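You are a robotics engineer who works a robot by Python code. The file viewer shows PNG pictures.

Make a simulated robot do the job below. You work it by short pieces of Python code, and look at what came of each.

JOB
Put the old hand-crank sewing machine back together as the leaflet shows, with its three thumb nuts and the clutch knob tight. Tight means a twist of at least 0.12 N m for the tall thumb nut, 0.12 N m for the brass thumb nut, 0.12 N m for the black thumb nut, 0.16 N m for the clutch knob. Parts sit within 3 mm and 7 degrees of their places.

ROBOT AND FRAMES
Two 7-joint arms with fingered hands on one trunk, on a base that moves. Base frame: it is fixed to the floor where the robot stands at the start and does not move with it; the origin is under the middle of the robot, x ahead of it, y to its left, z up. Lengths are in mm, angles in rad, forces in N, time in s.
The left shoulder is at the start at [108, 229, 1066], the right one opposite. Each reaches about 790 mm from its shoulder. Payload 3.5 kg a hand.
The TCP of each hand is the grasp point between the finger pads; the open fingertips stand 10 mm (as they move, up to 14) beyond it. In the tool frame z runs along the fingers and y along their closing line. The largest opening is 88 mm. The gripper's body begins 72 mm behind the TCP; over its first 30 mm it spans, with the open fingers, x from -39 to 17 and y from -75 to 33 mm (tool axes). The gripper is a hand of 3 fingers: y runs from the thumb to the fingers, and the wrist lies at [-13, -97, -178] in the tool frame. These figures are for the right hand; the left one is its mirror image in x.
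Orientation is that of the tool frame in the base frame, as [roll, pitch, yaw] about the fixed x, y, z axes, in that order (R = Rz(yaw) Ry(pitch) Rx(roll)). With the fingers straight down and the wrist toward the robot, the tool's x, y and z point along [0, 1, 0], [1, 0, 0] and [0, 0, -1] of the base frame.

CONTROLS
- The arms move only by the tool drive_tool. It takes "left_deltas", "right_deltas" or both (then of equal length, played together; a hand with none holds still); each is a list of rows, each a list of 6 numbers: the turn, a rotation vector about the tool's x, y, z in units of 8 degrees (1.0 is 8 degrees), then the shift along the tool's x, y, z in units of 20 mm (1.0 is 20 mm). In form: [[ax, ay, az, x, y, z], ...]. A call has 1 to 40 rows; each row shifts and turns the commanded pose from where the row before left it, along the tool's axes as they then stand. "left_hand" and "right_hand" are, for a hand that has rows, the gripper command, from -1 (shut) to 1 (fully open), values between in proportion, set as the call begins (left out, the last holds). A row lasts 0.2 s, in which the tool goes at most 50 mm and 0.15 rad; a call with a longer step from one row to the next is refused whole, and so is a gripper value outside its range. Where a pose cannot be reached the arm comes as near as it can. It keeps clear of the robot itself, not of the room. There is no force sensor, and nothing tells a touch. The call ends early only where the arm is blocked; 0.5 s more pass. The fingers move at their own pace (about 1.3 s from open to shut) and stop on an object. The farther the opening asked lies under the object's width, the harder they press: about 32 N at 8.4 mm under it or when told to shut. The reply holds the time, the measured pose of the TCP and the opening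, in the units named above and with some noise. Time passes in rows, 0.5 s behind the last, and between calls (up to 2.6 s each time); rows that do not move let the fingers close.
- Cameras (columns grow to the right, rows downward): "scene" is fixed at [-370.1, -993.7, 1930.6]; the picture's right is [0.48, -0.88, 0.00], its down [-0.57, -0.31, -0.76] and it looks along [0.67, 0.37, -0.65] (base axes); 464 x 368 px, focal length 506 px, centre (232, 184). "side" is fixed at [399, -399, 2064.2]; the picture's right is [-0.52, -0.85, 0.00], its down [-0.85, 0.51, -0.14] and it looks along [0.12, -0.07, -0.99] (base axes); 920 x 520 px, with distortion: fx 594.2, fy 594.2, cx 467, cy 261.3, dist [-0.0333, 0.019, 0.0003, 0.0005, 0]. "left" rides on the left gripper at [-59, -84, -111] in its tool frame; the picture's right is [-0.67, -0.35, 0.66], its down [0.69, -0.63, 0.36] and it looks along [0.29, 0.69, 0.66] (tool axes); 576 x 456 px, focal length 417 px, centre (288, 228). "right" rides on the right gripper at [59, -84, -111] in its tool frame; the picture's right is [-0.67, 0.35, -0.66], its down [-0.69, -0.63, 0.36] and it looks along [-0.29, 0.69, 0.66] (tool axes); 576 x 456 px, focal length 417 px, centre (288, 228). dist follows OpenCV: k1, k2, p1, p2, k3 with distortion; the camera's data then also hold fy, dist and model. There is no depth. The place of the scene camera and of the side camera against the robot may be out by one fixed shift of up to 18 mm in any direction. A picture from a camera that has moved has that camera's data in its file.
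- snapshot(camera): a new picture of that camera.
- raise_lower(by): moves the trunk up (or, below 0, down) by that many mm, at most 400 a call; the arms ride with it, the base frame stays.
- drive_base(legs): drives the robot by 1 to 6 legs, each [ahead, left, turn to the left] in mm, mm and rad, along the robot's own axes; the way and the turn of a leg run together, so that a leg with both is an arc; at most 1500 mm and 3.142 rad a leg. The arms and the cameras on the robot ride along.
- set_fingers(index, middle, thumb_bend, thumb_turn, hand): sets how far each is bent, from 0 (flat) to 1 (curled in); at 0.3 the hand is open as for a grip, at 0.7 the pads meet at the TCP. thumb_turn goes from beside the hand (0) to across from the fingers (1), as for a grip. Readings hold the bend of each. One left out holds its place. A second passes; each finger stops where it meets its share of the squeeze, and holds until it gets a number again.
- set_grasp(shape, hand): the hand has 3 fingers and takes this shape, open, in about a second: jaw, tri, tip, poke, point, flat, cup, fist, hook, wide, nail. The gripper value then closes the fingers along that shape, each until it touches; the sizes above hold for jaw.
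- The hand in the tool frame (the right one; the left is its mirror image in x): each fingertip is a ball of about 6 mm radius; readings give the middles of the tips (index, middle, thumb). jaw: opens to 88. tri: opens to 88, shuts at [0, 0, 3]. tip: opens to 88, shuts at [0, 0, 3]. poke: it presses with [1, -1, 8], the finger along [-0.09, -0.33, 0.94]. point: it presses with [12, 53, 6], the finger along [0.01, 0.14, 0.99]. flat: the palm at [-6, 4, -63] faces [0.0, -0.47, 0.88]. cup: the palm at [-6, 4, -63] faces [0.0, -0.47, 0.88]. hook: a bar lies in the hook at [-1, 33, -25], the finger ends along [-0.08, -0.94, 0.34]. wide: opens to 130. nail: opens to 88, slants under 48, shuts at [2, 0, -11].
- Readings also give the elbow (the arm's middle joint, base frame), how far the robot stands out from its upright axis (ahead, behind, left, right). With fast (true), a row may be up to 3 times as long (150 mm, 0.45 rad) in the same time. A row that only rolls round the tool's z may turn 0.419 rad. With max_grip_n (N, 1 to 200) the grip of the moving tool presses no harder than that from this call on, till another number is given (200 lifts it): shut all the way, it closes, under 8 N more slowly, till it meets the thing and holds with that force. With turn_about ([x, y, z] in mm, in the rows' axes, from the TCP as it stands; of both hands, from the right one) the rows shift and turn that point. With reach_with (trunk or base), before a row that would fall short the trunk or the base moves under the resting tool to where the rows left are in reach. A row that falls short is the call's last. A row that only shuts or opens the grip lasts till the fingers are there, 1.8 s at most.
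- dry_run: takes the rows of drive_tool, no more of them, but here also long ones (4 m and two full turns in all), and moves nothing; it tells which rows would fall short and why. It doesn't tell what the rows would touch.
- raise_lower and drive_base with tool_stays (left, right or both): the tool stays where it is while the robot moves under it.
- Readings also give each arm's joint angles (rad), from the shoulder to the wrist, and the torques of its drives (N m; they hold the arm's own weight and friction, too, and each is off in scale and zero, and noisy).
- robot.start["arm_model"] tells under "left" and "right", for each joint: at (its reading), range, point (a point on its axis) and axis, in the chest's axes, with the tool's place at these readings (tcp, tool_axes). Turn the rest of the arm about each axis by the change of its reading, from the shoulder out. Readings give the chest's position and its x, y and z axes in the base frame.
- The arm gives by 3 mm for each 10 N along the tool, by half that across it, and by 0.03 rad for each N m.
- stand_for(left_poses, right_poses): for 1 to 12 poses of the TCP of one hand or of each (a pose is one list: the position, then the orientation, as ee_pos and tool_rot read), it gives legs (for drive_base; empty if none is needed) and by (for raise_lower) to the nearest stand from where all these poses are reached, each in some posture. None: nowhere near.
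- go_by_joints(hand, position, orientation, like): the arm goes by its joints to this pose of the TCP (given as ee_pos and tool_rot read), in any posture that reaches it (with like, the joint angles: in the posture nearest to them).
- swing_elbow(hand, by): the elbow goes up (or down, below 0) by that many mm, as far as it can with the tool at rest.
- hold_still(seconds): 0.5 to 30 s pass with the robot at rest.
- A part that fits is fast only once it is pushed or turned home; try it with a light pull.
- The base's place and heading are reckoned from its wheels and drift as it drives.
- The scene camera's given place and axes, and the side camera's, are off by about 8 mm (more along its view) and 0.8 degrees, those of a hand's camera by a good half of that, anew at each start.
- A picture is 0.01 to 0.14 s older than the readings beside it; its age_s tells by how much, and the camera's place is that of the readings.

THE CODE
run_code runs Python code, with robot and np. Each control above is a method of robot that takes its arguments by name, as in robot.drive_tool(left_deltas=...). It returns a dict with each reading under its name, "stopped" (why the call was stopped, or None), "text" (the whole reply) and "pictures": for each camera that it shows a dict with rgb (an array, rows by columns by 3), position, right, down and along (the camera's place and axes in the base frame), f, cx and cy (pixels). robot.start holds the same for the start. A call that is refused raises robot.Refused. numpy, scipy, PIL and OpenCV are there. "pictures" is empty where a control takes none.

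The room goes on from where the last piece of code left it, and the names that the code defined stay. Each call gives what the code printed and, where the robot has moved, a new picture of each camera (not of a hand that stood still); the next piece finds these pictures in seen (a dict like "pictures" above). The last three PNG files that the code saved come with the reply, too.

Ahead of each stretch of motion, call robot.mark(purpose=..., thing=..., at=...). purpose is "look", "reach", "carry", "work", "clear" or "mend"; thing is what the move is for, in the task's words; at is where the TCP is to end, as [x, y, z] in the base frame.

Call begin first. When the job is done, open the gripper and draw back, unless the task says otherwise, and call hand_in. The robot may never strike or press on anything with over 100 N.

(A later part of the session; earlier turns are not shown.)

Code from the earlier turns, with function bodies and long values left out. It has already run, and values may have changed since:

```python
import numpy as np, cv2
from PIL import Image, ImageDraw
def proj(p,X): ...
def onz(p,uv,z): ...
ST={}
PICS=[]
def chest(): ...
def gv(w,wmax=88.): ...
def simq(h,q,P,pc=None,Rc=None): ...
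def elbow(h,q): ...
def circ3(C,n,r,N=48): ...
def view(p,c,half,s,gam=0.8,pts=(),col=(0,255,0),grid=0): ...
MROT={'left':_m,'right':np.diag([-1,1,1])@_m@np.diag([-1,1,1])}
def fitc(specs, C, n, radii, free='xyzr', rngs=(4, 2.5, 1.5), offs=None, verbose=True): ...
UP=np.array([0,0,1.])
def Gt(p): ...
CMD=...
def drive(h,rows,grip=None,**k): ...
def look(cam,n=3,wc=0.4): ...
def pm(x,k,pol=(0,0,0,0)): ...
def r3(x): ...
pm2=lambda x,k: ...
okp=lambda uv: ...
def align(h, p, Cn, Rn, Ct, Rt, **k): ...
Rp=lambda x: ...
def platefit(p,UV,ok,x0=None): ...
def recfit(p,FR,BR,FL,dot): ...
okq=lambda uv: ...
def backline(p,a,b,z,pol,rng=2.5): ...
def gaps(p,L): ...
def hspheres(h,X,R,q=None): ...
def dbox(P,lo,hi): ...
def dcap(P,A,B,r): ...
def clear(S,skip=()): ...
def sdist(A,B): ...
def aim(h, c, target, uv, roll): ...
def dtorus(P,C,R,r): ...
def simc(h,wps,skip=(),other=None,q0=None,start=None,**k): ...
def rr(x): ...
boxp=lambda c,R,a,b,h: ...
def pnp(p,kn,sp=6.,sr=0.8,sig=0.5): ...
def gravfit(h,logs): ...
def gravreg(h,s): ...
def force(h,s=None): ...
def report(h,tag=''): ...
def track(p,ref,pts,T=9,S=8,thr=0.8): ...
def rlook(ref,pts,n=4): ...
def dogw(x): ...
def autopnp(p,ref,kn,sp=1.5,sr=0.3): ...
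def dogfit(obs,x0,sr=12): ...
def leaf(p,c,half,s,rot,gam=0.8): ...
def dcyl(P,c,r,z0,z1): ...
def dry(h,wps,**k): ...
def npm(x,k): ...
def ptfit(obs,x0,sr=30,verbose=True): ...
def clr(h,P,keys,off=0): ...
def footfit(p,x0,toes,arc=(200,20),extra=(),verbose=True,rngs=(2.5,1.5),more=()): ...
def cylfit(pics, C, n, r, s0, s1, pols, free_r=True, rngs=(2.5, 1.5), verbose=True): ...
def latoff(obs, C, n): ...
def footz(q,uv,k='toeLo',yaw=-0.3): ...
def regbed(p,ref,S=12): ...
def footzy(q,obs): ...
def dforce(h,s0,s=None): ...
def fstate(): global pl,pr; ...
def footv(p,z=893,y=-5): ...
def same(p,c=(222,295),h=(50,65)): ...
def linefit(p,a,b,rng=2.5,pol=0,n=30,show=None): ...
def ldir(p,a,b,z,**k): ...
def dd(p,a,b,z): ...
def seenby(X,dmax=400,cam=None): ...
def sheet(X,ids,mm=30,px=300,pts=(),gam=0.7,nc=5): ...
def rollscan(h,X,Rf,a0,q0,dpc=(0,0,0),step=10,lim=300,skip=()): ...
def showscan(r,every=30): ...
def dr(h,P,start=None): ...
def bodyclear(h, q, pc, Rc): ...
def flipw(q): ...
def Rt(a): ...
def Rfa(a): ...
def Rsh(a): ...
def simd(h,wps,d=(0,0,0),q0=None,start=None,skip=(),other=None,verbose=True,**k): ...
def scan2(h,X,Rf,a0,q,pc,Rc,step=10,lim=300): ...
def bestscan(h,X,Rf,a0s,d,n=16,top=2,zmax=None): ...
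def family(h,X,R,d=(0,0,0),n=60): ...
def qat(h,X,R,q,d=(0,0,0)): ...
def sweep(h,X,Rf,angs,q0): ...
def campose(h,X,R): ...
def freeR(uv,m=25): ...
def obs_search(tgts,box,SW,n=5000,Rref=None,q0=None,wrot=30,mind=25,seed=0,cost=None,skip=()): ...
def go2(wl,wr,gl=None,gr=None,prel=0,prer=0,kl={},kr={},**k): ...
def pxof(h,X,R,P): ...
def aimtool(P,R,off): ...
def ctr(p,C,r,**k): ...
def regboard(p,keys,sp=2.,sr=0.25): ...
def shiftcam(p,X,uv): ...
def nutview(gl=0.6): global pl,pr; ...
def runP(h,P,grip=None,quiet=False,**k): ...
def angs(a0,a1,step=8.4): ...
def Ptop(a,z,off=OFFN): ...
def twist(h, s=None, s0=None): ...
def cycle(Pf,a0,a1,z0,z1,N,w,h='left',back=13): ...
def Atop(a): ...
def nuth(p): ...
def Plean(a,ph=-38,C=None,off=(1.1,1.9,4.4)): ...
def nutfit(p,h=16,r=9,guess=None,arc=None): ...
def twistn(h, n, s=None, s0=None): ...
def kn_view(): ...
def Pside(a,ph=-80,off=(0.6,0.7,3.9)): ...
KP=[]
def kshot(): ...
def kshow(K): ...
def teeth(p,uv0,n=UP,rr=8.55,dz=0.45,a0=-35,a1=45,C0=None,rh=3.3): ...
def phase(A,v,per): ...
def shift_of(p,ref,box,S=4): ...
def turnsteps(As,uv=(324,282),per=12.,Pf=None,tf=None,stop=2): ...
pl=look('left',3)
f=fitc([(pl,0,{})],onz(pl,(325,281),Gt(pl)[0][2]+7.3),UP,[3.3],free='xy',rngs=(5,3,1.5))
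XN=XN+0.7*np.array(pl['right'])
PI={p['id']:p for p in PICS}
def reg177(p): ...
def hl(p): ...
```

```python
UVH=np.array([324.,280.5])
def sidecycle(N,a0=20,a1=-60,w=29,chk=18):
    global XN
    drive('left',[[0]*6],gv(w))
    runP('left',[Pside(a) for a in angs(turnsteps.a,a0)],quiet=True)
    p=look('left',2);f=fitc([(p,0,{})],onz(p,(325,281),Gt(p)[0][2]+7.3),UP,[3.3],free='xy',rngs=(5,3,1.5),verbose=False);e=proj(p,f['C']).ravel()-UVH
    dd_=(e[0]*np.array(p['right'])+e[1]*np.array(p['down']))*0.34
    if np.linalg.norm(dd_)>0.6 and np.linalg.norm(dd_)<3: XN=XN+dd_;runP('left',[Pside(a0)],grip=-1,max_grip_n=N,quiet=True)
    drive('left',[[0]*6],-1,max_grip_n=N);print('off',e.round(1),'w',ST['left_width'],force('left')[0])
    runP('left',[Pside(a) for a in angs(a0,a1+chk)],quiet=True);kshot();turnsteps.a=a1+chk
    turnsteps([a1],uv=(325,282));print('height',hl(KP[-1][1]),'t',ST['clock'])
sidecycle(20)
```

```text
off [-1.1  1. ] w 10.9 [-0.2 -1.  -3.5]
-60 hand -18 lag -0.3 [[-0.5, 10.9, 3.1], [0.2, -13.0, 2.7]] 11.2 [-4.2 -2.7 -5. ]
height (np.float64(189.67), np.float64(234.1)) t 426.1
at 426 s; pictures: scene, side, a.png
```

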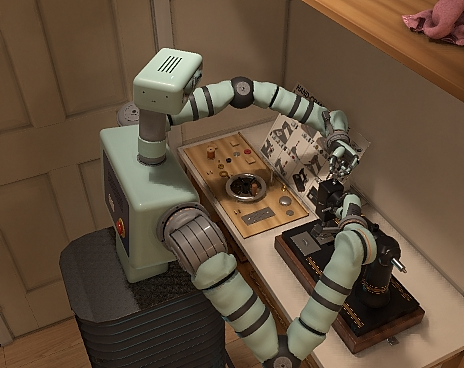

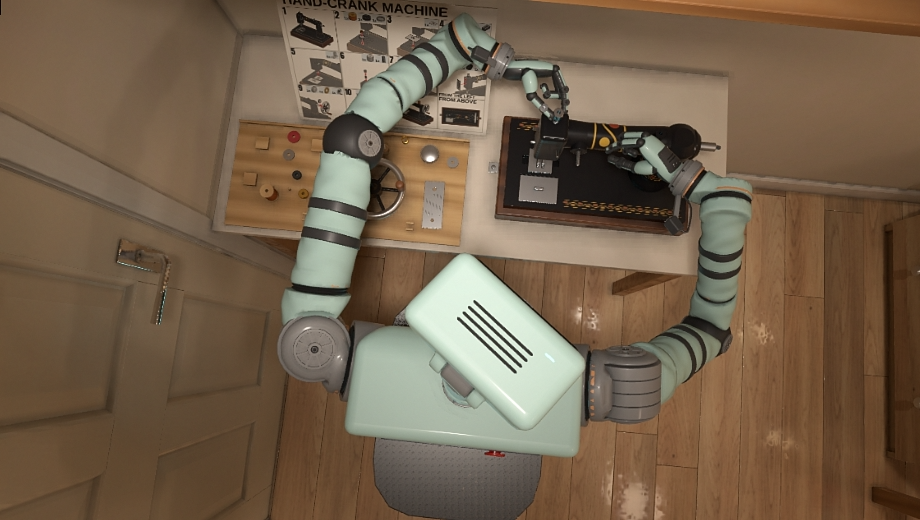

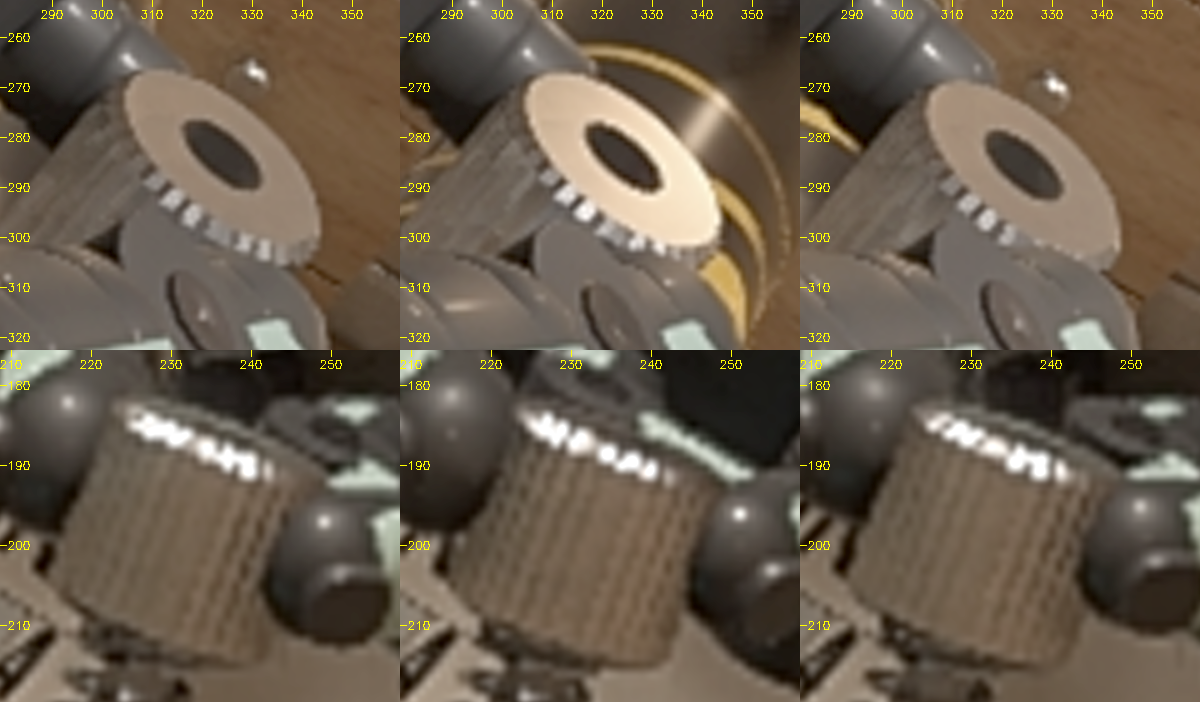

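```python
XN=XN+[0,0,-0.6]
sidecycle(20)
XN=XN+[0,0,-0.4]
sidecycle(20)
Image.fromarray(np.hstack([view(reg177(p),(230,212),(22,36),9,gam=0.8,pts=[[(238,214),(224,232),(236,184)]]) for p in(PI[204],KP[18][1],KP[-3][1],KP[-1][1])])).save('b.png')
```

```text
off [ 1.7 -0.8] w 12.4 [-1.6  0.9 -0.1]
-60 hand -18 lag 1.1 [[-0.7, 10.1, 2.8], [-0.3, -13.7, 3.1]] 11.2 [-5.2 -2.2 -2.4]
height (np.float64(190.18), np.float64(233.6)) t 436.8
off [0.7 1.9] w 13.4 [-1.1  2.4 -0. ]
-60 hand -18 lag 0.1 [[-1.7, 10.6, 3.8], [-0.2, -13.2, 1.5]] 11.8 [-1.2 -3.1 -2.6]
height (np.float64(190.3), np.float64(233.4)) t 446.9
at 447 s; pictures: scene, side, a.png, b.png
```

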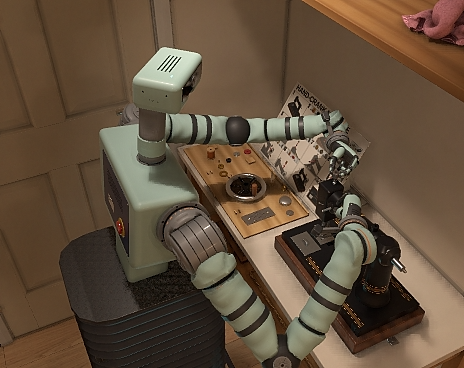

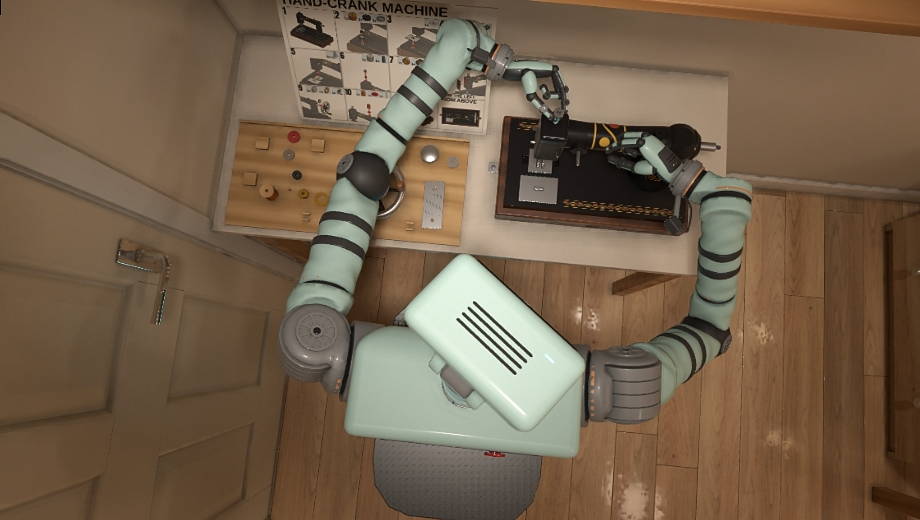

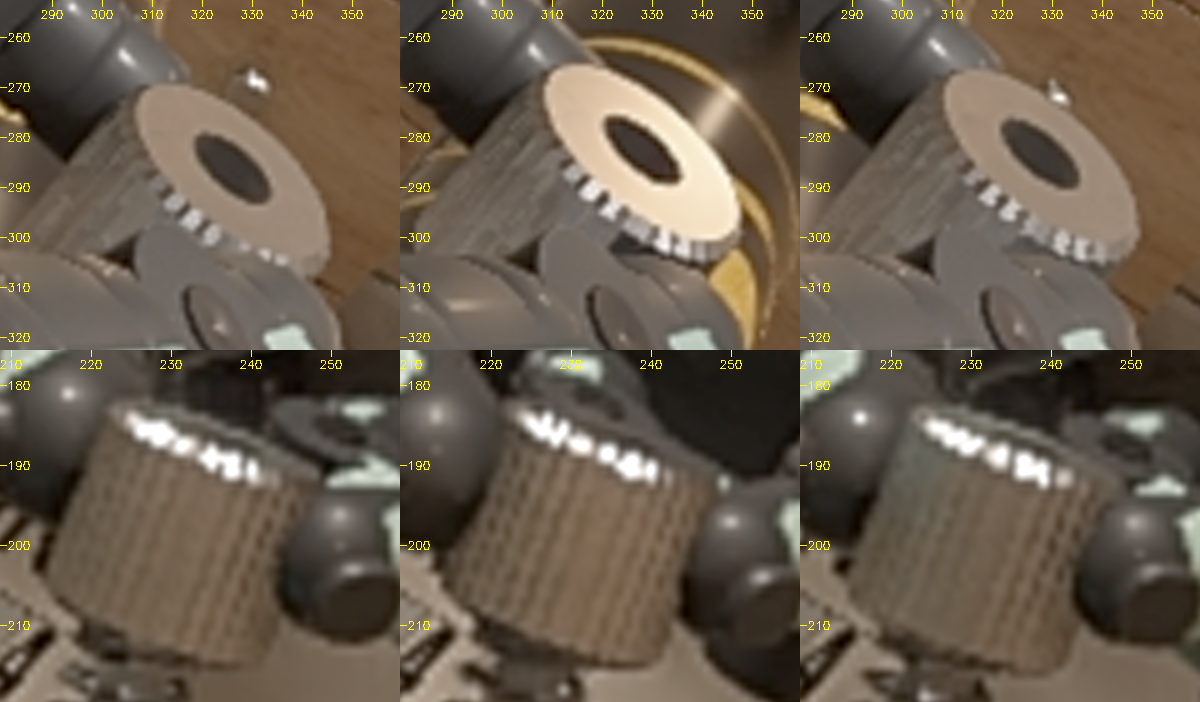

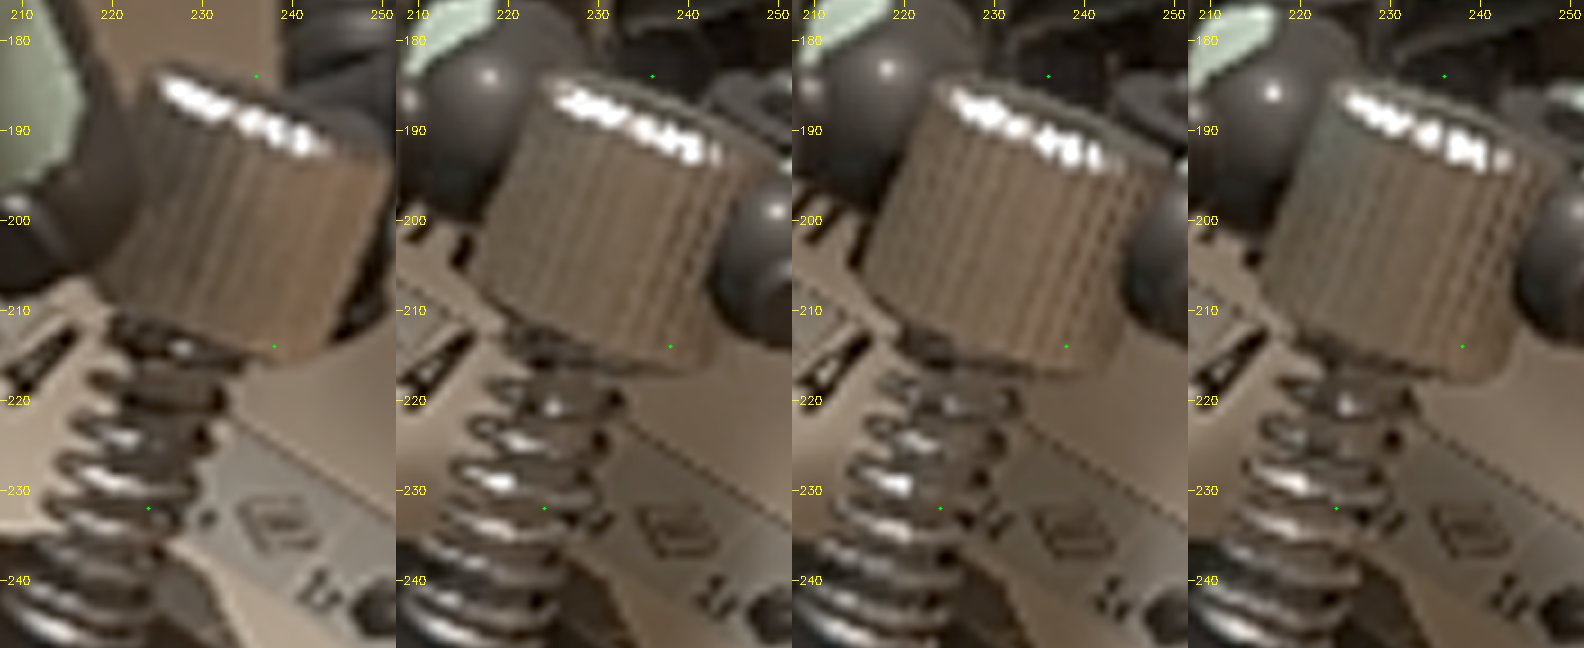

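```python
XN=XN+[0,0,-0.3]
sidecycle(8)
```

```text
off [4.6 0.8] w 17.5 [-2.3  2.2  0.4]
-60 hand -18 lag -0.1 [[0.0, 11.4, 2.5], [-1.5, -13.7, 3.0]] 12.9 [-2.6 -0.5 -1.3]
height (np.float64(190.55), np.float64(233.2)) t 456.4
at 456 s; pictures: scene, side, a.png
```

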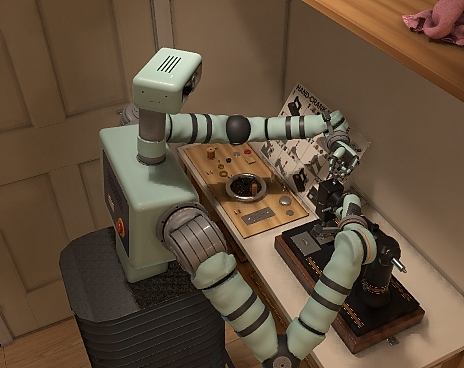

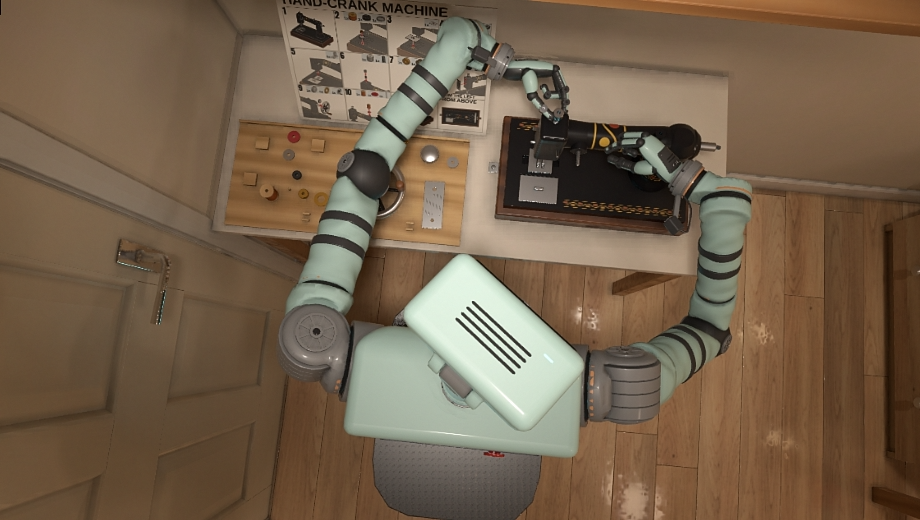

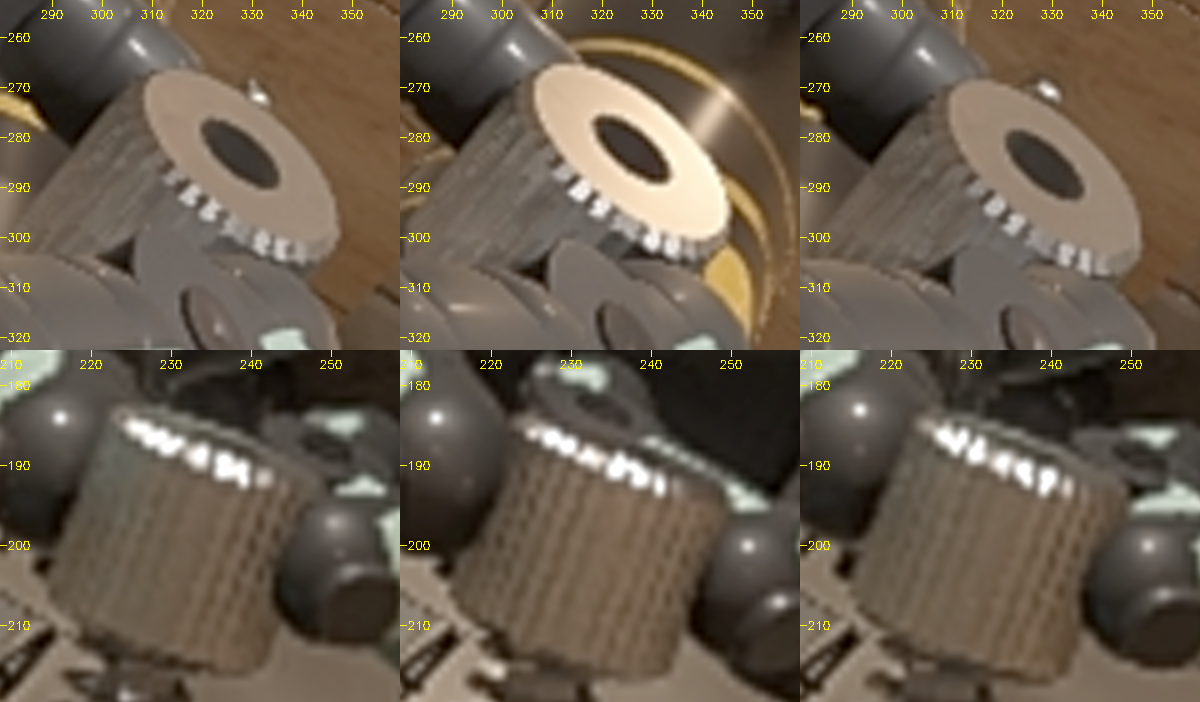

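```python
As=list(np.arange(-60,91,7.5));P=[Pside(a) for a in As]
o=simq('left',np.array(ST['left_joint angles']),P);oth=hspheres('right',*CMD['right'],np.array(ST['right_joint angles']))
for a,(X_,R_),(q,e) in list(zip(As,P,o))[::2]: print(a,q.round(1),round(e),clear(hspheres('left',X_,R_,q)),round(sdist(hspheres('left',X_,R_,q),oth)),round(bodyclear('left',q,*chest())),elbow('left',q).round())
print(dr('left',P+P[::-1][1:])['text'][:400])
```

```text
-60.0 [ 1.4  0.2 -0.6  0.8  2.7 -1.6  0.6] 0 (13.8, 'head', 5) 79 185 [ 818.  107. 1073.]
-45.0 [ 1.2  0.4 -0.7  1.2  2.4 -1.1  0.7] 0 (11.3, 'head', 5) 83 191 [ 805.  166. 1036.]
-30.0 [ 1.1  0.5 -0.8  1.5  2.  -0.7  0.9] 0 (11.6, 'head', 5) 86 201 [ 795.  211. 1032.]
-15.0 [ 1.2  0.6 -0.9  1.8  1.1 -0.5  1.8] 0 (14.1, 'head', 5) 83 204 [ 792.  238. 1045.]
0.0 [ 1.   0.4 -0.7  1.9  0.7 -0.9  2.2] 0 (14.6, 'head', 2) 79 169 [764. 201. 975.]
15.0 [ 0.9  0.2 -0.7  2.   0.4 -1.2  2.4] 0 (14.8, 'head', 0) 75 136 [738. 152. 937.]
30.0 [ 0.8  0.  -0.7  2.   0.1 -1.5  2.6] 0 (13.5, 'head', 5) 72 101 [712.  97. 918.]
45.0 [ 0.8 -0.2 -0.7  1.9 -0.2 -1.7  2.7] 0 (11.0, 'head', 5) 68 79 [689.  46. 916.]
60.0 [ 0.8 -0.3 -0.8  1.7 -0.4 -1.9  2.9] 0 (9.8, 'head', 5) 56 60 [670.  -0. 928.]
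75.0 [ 0.8 -0.4 -0.8  1.6 -0.5 -2.   3. ] 25 (10.5, 'head', 5) 39 61 [672. -14. 938.]
90.0 [ 0.8 -0.4 -0.7  1.6 -0.6 -2.1  3. ] 64 (11.3, 'head', 5) 20 63 [675. -15. 941.]
Traceback (most recent call last):
  File "code289", line 4, in <module>
    print(dr('left',P+P[::-1][1:])['text'][:400])
          ~~^^^^^^^^^^^^^^^^^^^^^^
  File "code227", line 4, in dr
    X0,R0=start or CMD[h];return robot.dry_run(**{h+'_deltas':rows_of(X0,R0,P)})
                                 ~~~~~~~~~~~~~^^^^^^^^^^^^^^^^^^^^^^^^^^^^^^^^^^
Refused: the rows must be a list of 1 to 40 entries
at 456 s; pictures: none, as the robot has not moved
```

```python
def sidecycle(N,a0=50,a1=-58,w=28,chk=17):
    global XN
    drive('left',[[0]*6],gv(w))
    runP('left',[Pside(a) for a in angs(turnsteps.a,a0,12)],quiet=True,fast=True)
    p=look('left',2);f=fitc([(p,0,{})],onz(p,(325,281),Gt(p)[0][2]+7.3),UP,[3.3],free='xy',rngs=(5,3,1.5),verbose=False);e=proj(p,f['C']).ravel()-UVH
    dd_=(e[0]*np.array(p['right'])+e[1]*np.array(p['down']))*0.34
    if np.linalg.norm(dd_)<3: XN=XN+dd_*0.7
    runP('left',[Pside(a0)]+[Pside(a0)]*3,grip=-1,max_grip_n=N,quiet=True);print('off',e.round(1),'w',ST['left_width'],force('left')[0])
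    runP('left',[Pside(a) for a in angs(a0,a1+chk)],quiet=True);kshot();turnsteps.a=a1+chk
    ph=phase(*teeth(KP[-1][0],(326,283)),11.25)[0]
    runP('left',[Pside(a1+chk*2/3),Pside(a1+chk/3),Pside(a1)],quiet=True);kshot();turnsteps.a=a1
    lag=(phase(*teeth(KP[-1][0],(326,283)),11.25)[0]-ph+chk+2)%11.25-2
    print('lag',round(lag,1),ST['left_fingertips'][::2],ST['left_width'],force('left')[0],'height',hl(KP[-1][1]),'t',ST['clock']);kshow(KP[-3:]);return lag
for k in range(2):
    XN=XN+[0,0,-0.3]
    if sidecycle(14)>2.5: break
```

```text
off [-2.4 -2.8] w 13.3 [-2.  -1.9 -1.9]
lag 8.3 [[-2.1, 10.5, 4.0], [-1.9, -11.7, 3.1]] 10.8 [-13.7  -5.2  -3. ] height (np.float64(191.72), np.float64(232.1)) t 467.8
at 468 s; pictures: scene, left, side, a.png
```

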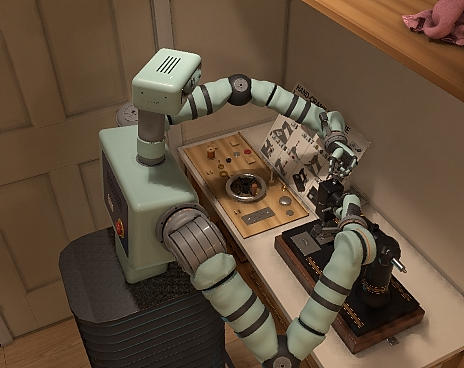

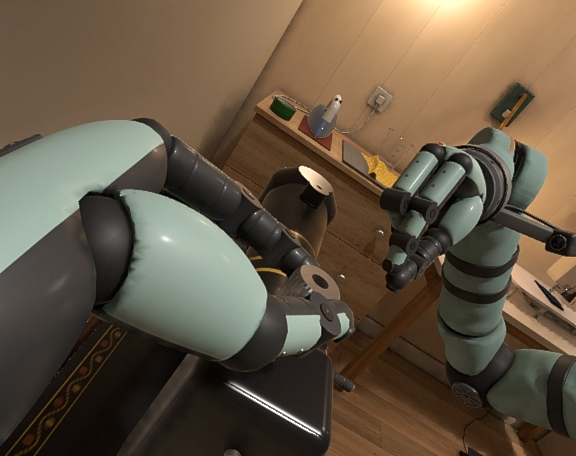

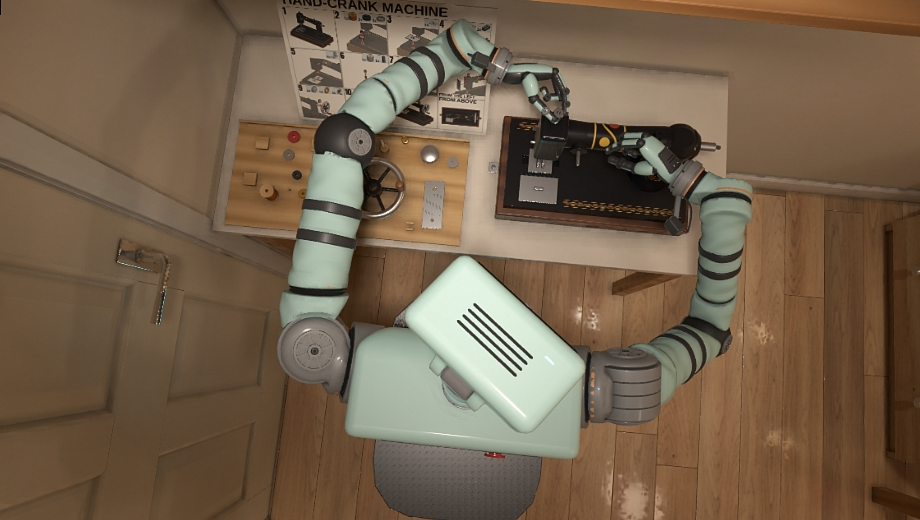

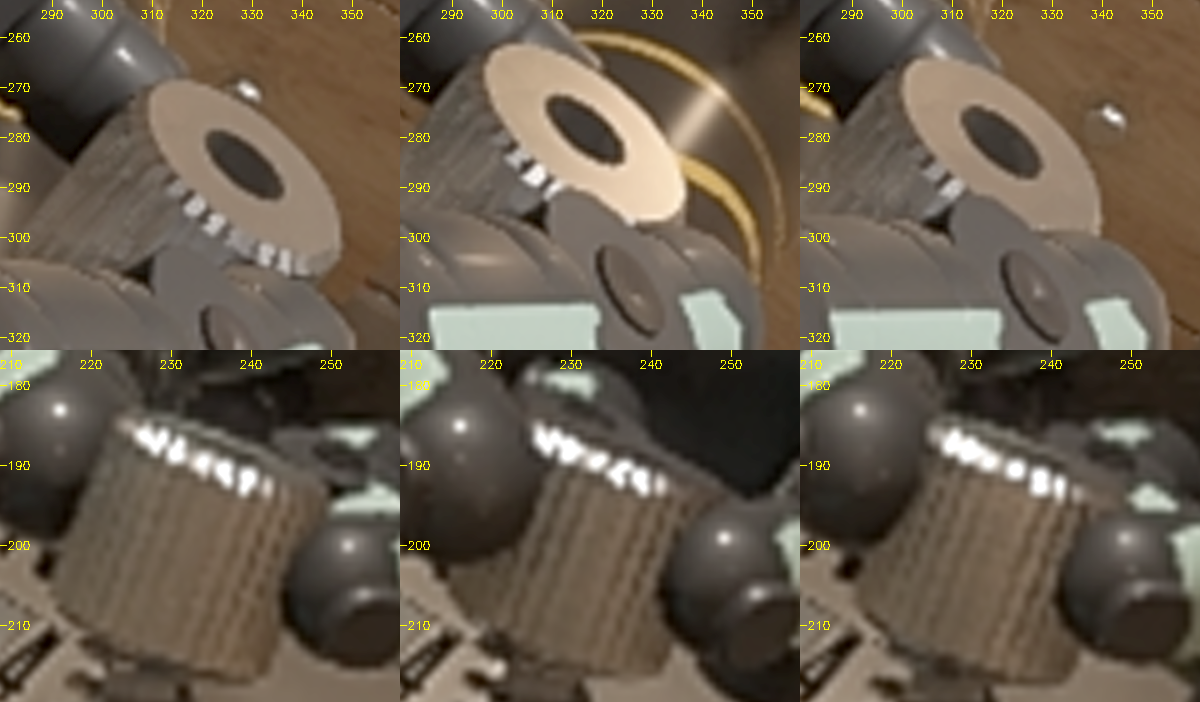

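```python
print(XN)
XN=XN-0.7*0.34*(-2.4*np.array(pxax:=(Pside(50)[1]@MROT['left'].T)[:,0])-2.8*(Pside(50)[1]@MROT['left'].T)[:,1]);print(XN)
drive('left',[[0]*6],gv(28))
runP('left',[Pside(a) for a in angs(-58,25,12)],quiet=True,fast=True)
def centre(gain=1.,tgt=UVH):
    global XN
    p=look('left',2);f=fitc([(p,0,{})],onz(p,(325,281),Gt(p)[0][2]+7.3),UP,[3.3],free='xy',rngs=(6,3,1.5),verbose=False);e=proj(p,f['C']).ravel()-tgt
    XN=XN+gain*0.34*(e[0]*np.array(p['right'])+e[1]*np.array(p['down']));print('off',e.round(1));return p
p0=centre(0.8,UVH+[1.5,0.5])
runP('left',[Pside(25)],quiet=True)
drive('left',[[0]*6],-1,max_grip_n=20);print(ST['left_width'],force('left')[0])
kshot();turnsteps.a=25
turnsteps([19.5,14],uv=(325,282),per=11.25,stop=3)
```

```text
[ 951.79 -219.05 1084.4 ]
[ 951.85 -219.9  1084.22]
off [4.5 1. ]
16.1 [-3.8  1.  -3.1]
19.5 hand -5.5 lag 2.1 [[0.0, 11.3, 3.7], [-1.2, -10.2, 1.0]] 14.9 [-0.2 -2.8 -0.6]
14 hand -5.5 lag 6.6 [[0.1, 12.5, 1.5], [-1.1, -11.7, 1.7]] 14.6 [ 0.4 -4.9  1.4]
at 476 s; pictures: scene, left, side, a.png
```

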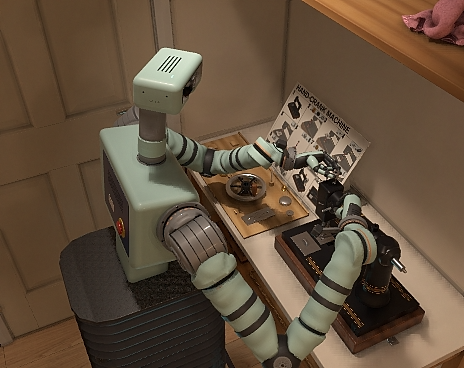

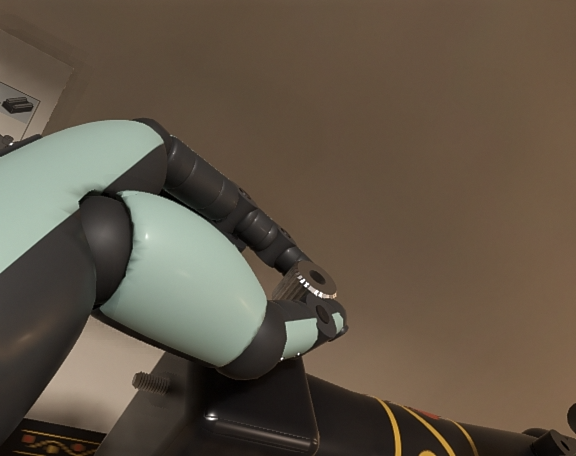

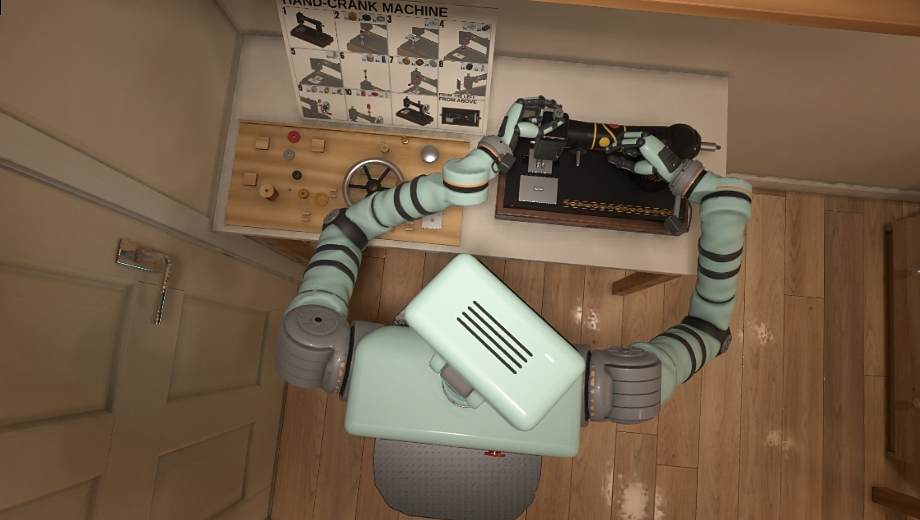

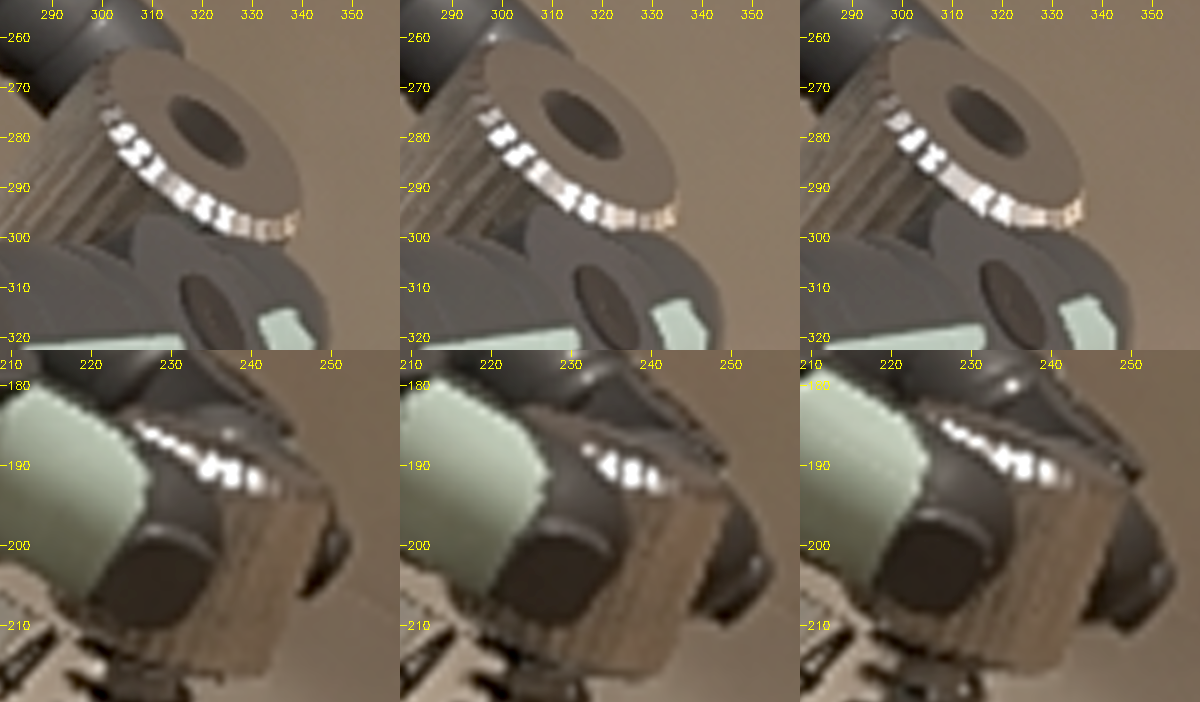

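```python
def hole(p,seeds=((325,282),(320,279),(316,277),(329,284))):
    best=None
    g=p['rgb'].astype(np.float32).mean(2)
    for s in seeds:
        f=fitc([(p,0,{})],onz(p,s,Gt(p)[0][2]+7.3),UP,[3.3],free='xy',rngs=(3,1.5),verbose=False);c=proj(p,f['C']).ravel()
        rin=proj(p,circ3(f['C'],UP,2.5,24));ro=proj(p,circ3(f['C'],UP,4.3,24));sc_=g[ro[:,1].round().astype(int),ro[:,0].round().astype(int)].mean()-g[rin[:,1].round().astype(int),rin[:,0].round().astype(int)].mean()
        if best is None or sc_>best[0]: best=(sc_,c)
    return best[1]
def ph_(p): c=hole(p);return round(phase(*teeth(p,c,a0=-50,a1=-5),11.25)[0],1),c.round(1).tolist()
print([ph_(k[0]) for k in KP[-3:]], [ph_(k[0]) for k in KP[:4]])
R=CMD['left'][1];XN=XN-0.8*R[:,2]
runP('left',[Pside(14)]*3,grip=-1,max_grip_n=32,quiet=True);print(ST['left_width'],force('left')[0]);kshot();print(ph_(KP[-1][0]))
for a in(8.5,3,-2.5):
    runP('left',[Pside(a)],quiet=True);kshot();print(a,ph_(KP[-1][0]),ST['left_fingertips'][::2],ST['left_width'],force('left')[0])
kshow(KP[-4:])
```

```text
[(np.float64(3.3), [321.0, 278.8]), (np.float64(3.3), [316.0, 277.4]), (np.float64(2.5), [317.0, 276.8])] [(np.float64(7.4), [324.0, 280.4]), (np.float64(3.3), [324.7, 280.8]), (np.float64(10.4), [324.1, 281.4]), (np.float64(5.7), [324.4, 281.8])]
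12.0 [-0.9 -6.9 -1.1]
(np.float64(2.3), [316.2, 278.2])
8.5 (np.float64(9.3), [315.9, 277.5]) [[-0.8, 11.3, 3.2], [-1.1, -11.7, 1.7]] 11.3 [-1.2 -4.7 -0.2]
3 (np.float64(4.7), [315.2, 278.1]) [[-0.9, 10.0, 2.7], [-1.1, -11.7, 1.7]] 11.1 [-1.4 -8.1 -1.7]
-2.5 (np.float64(1.1), [314.8, 278.1]) [[-0.8, 10.8, 1.8], [-1.1, -11.7, 1.7]] 11.0 [-2.7 -9.5 -1.4]
at 478 s; pictures: scene, left, side, a.png
```

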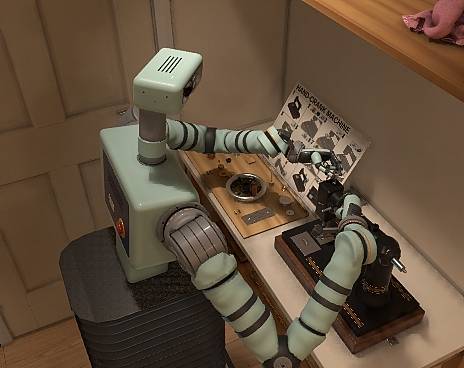

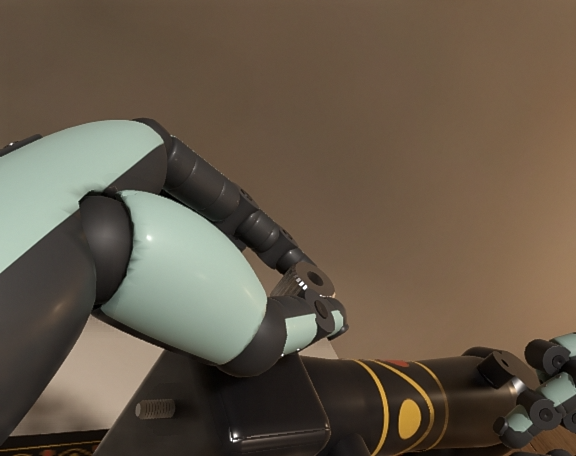

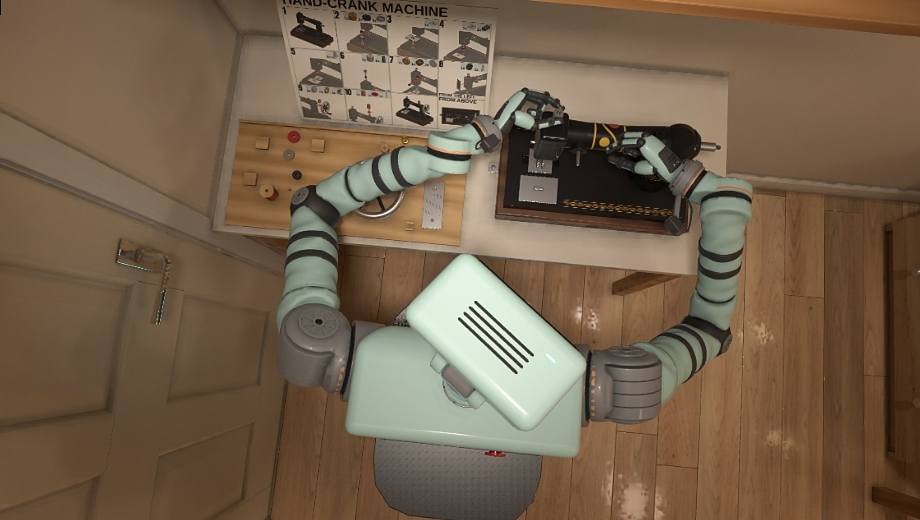

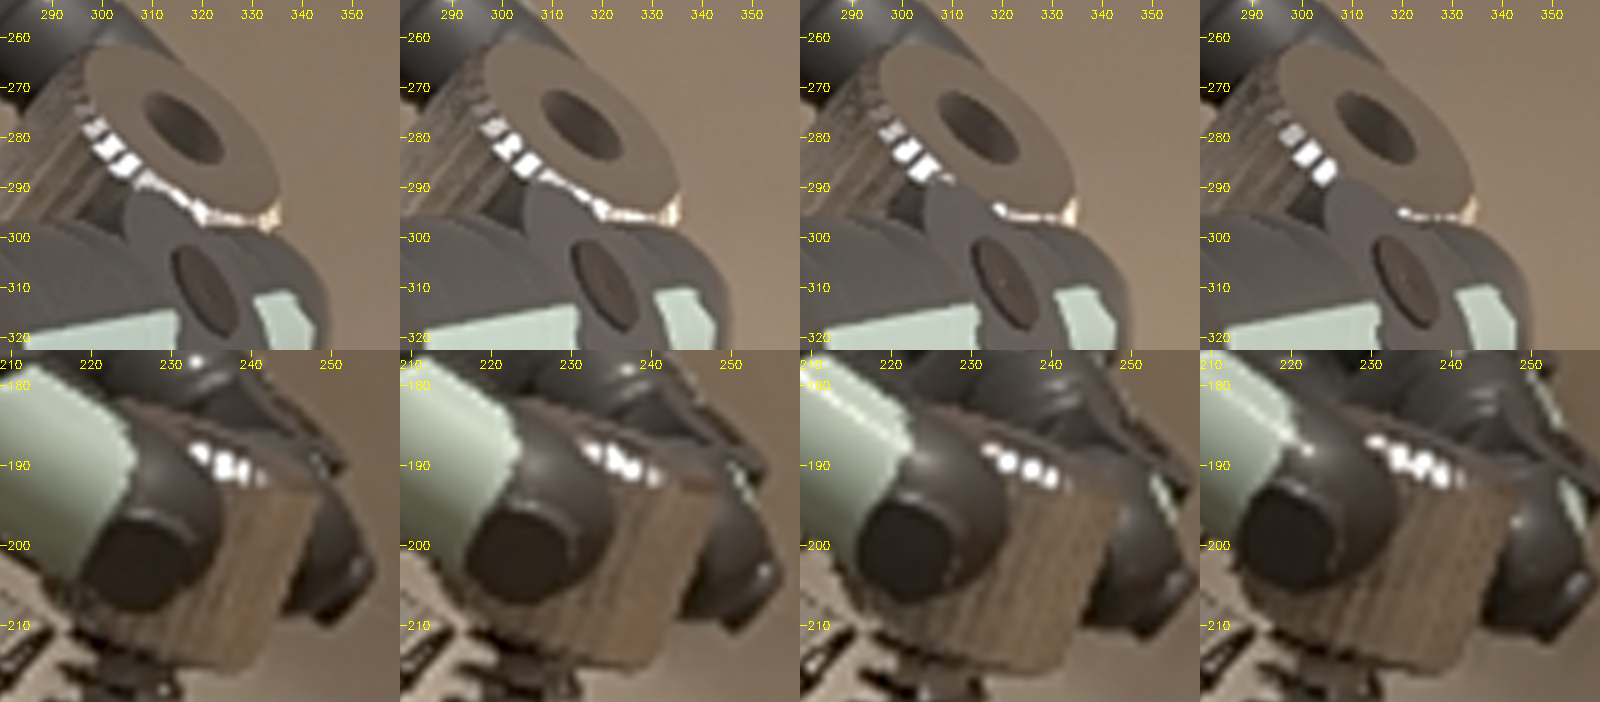

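```python
R=CMD['left'][1];XN=XN+np.array([-0.3,-0.8,0])
last=ph_(KP[-1][0])[0];a=-2.5
for k in range(8):
    a-=5.5;runP('left',[Pside(a)],quiet=True);kshot();p_,c=ph_(KP[-1][0]);d=(p_-last+8.5)%11.25-8.5;last=p_
    print(a,round(d,1),c,ST['left_fingertips'][::2],ST['left_width'],force('left')[0])
    if d>-1.5: break
turnsteps.a=a
kshow(KP[-4:])
```

```text
-8.0 -4.0 [314.3, 278.3] [[-0.8, 10.8, 1.8], [-1.1, -11.7, 1.7]] 10.7 [ -0.8 -10.6  -1.6]
-13.5 2.7 [320.4, 280.7] [[-1.2, 7.8, 1.4], [-1.6, -6.7, 1.2]] 10.3 [ -7.4 -19.8  -2.5]
at 479 s; pictures: scene, left, side, a.png
```

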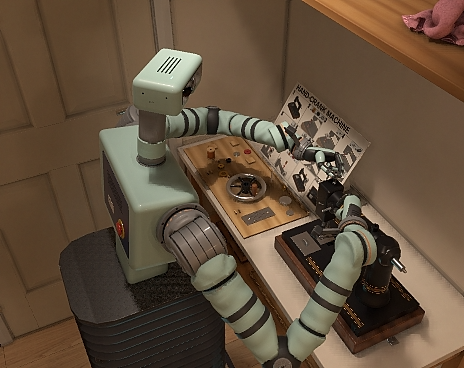

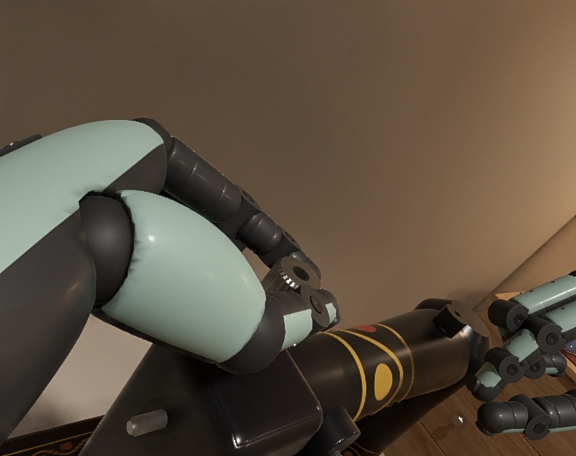

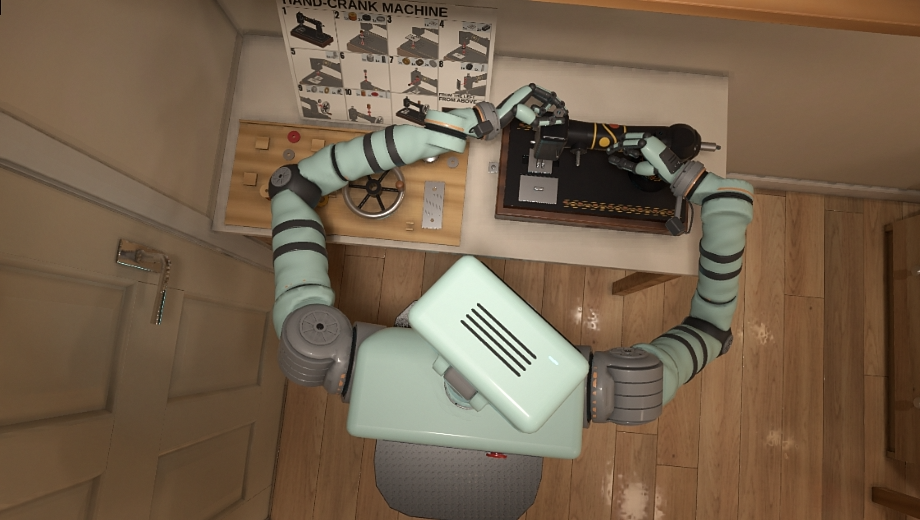

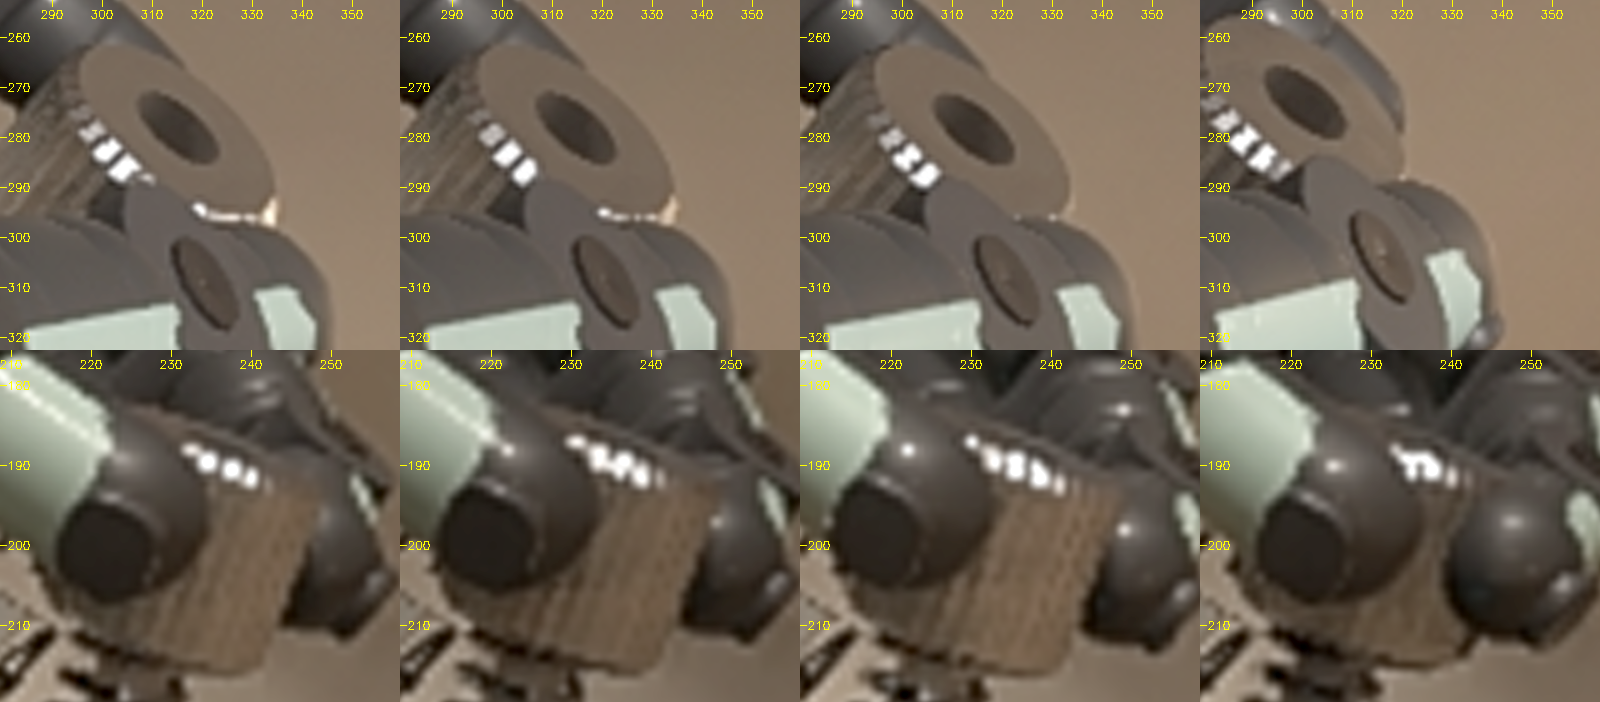

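```python
drive('left',[[0]*6],gv(27))
R=CMD['left'][1];XN=XN-1.5*R[:,2]
runP('left',[Pside(a) for a in angs(-13.5,12)],quiet=True)
p0=centre(1.0,np.array([327.,281.]))
runP('left',[Pside(12)],quiet=True)
drive('left',[[0]*6],-1,max_grip_n=32);drive('left',[[0]*6]);print(ST['left_width'],force('left')[0])
kshot();last,c=ph_(KP[-1][0]);print(c);a=12
for k in range(4):
    a-=5.5;runP('left',[Pside(a)],quiet=True);kshot();p_,c=ph_(KP[-1][0]);d=(p_-last+8.5)%11.25-8.5;last=p_
    print(a,round(d,1),c,ST['left_fingertips'][::2],ST['left_width'],force('left')[0])
    if (d>-1.5 and k>0) or c[0]<318 or c[0]>333: break
turnsteps.a=a
kshow(KP[-4:])
```

```text
off [-2.4  4.3]
10.5 [-1.3  2.3 -0.5]
[326.2, 280.2]
6.5 0.8 [327.9, 286.7] [[0.1, 11.2, 3.5], [-0.6, -10.7, 1.8]] 9.8 [-5.6  7.2 -0.2]
1.0 -5.3 [327.5, 286.0] [[-0.8, 10.7, 2.8], [-0.6, -10.7, 1.8]] 9.7 [-3.3  7.6 -0.9]
-4.5 -0.8 [328.1, 284.8] [[-0.6, 10.1, 1.6], [-0.6, -10.7, 1.8]] 9.7 [-1.3  7.9 -0.5]
at 486 s; pictures: scene, right, left, side, a.png
```

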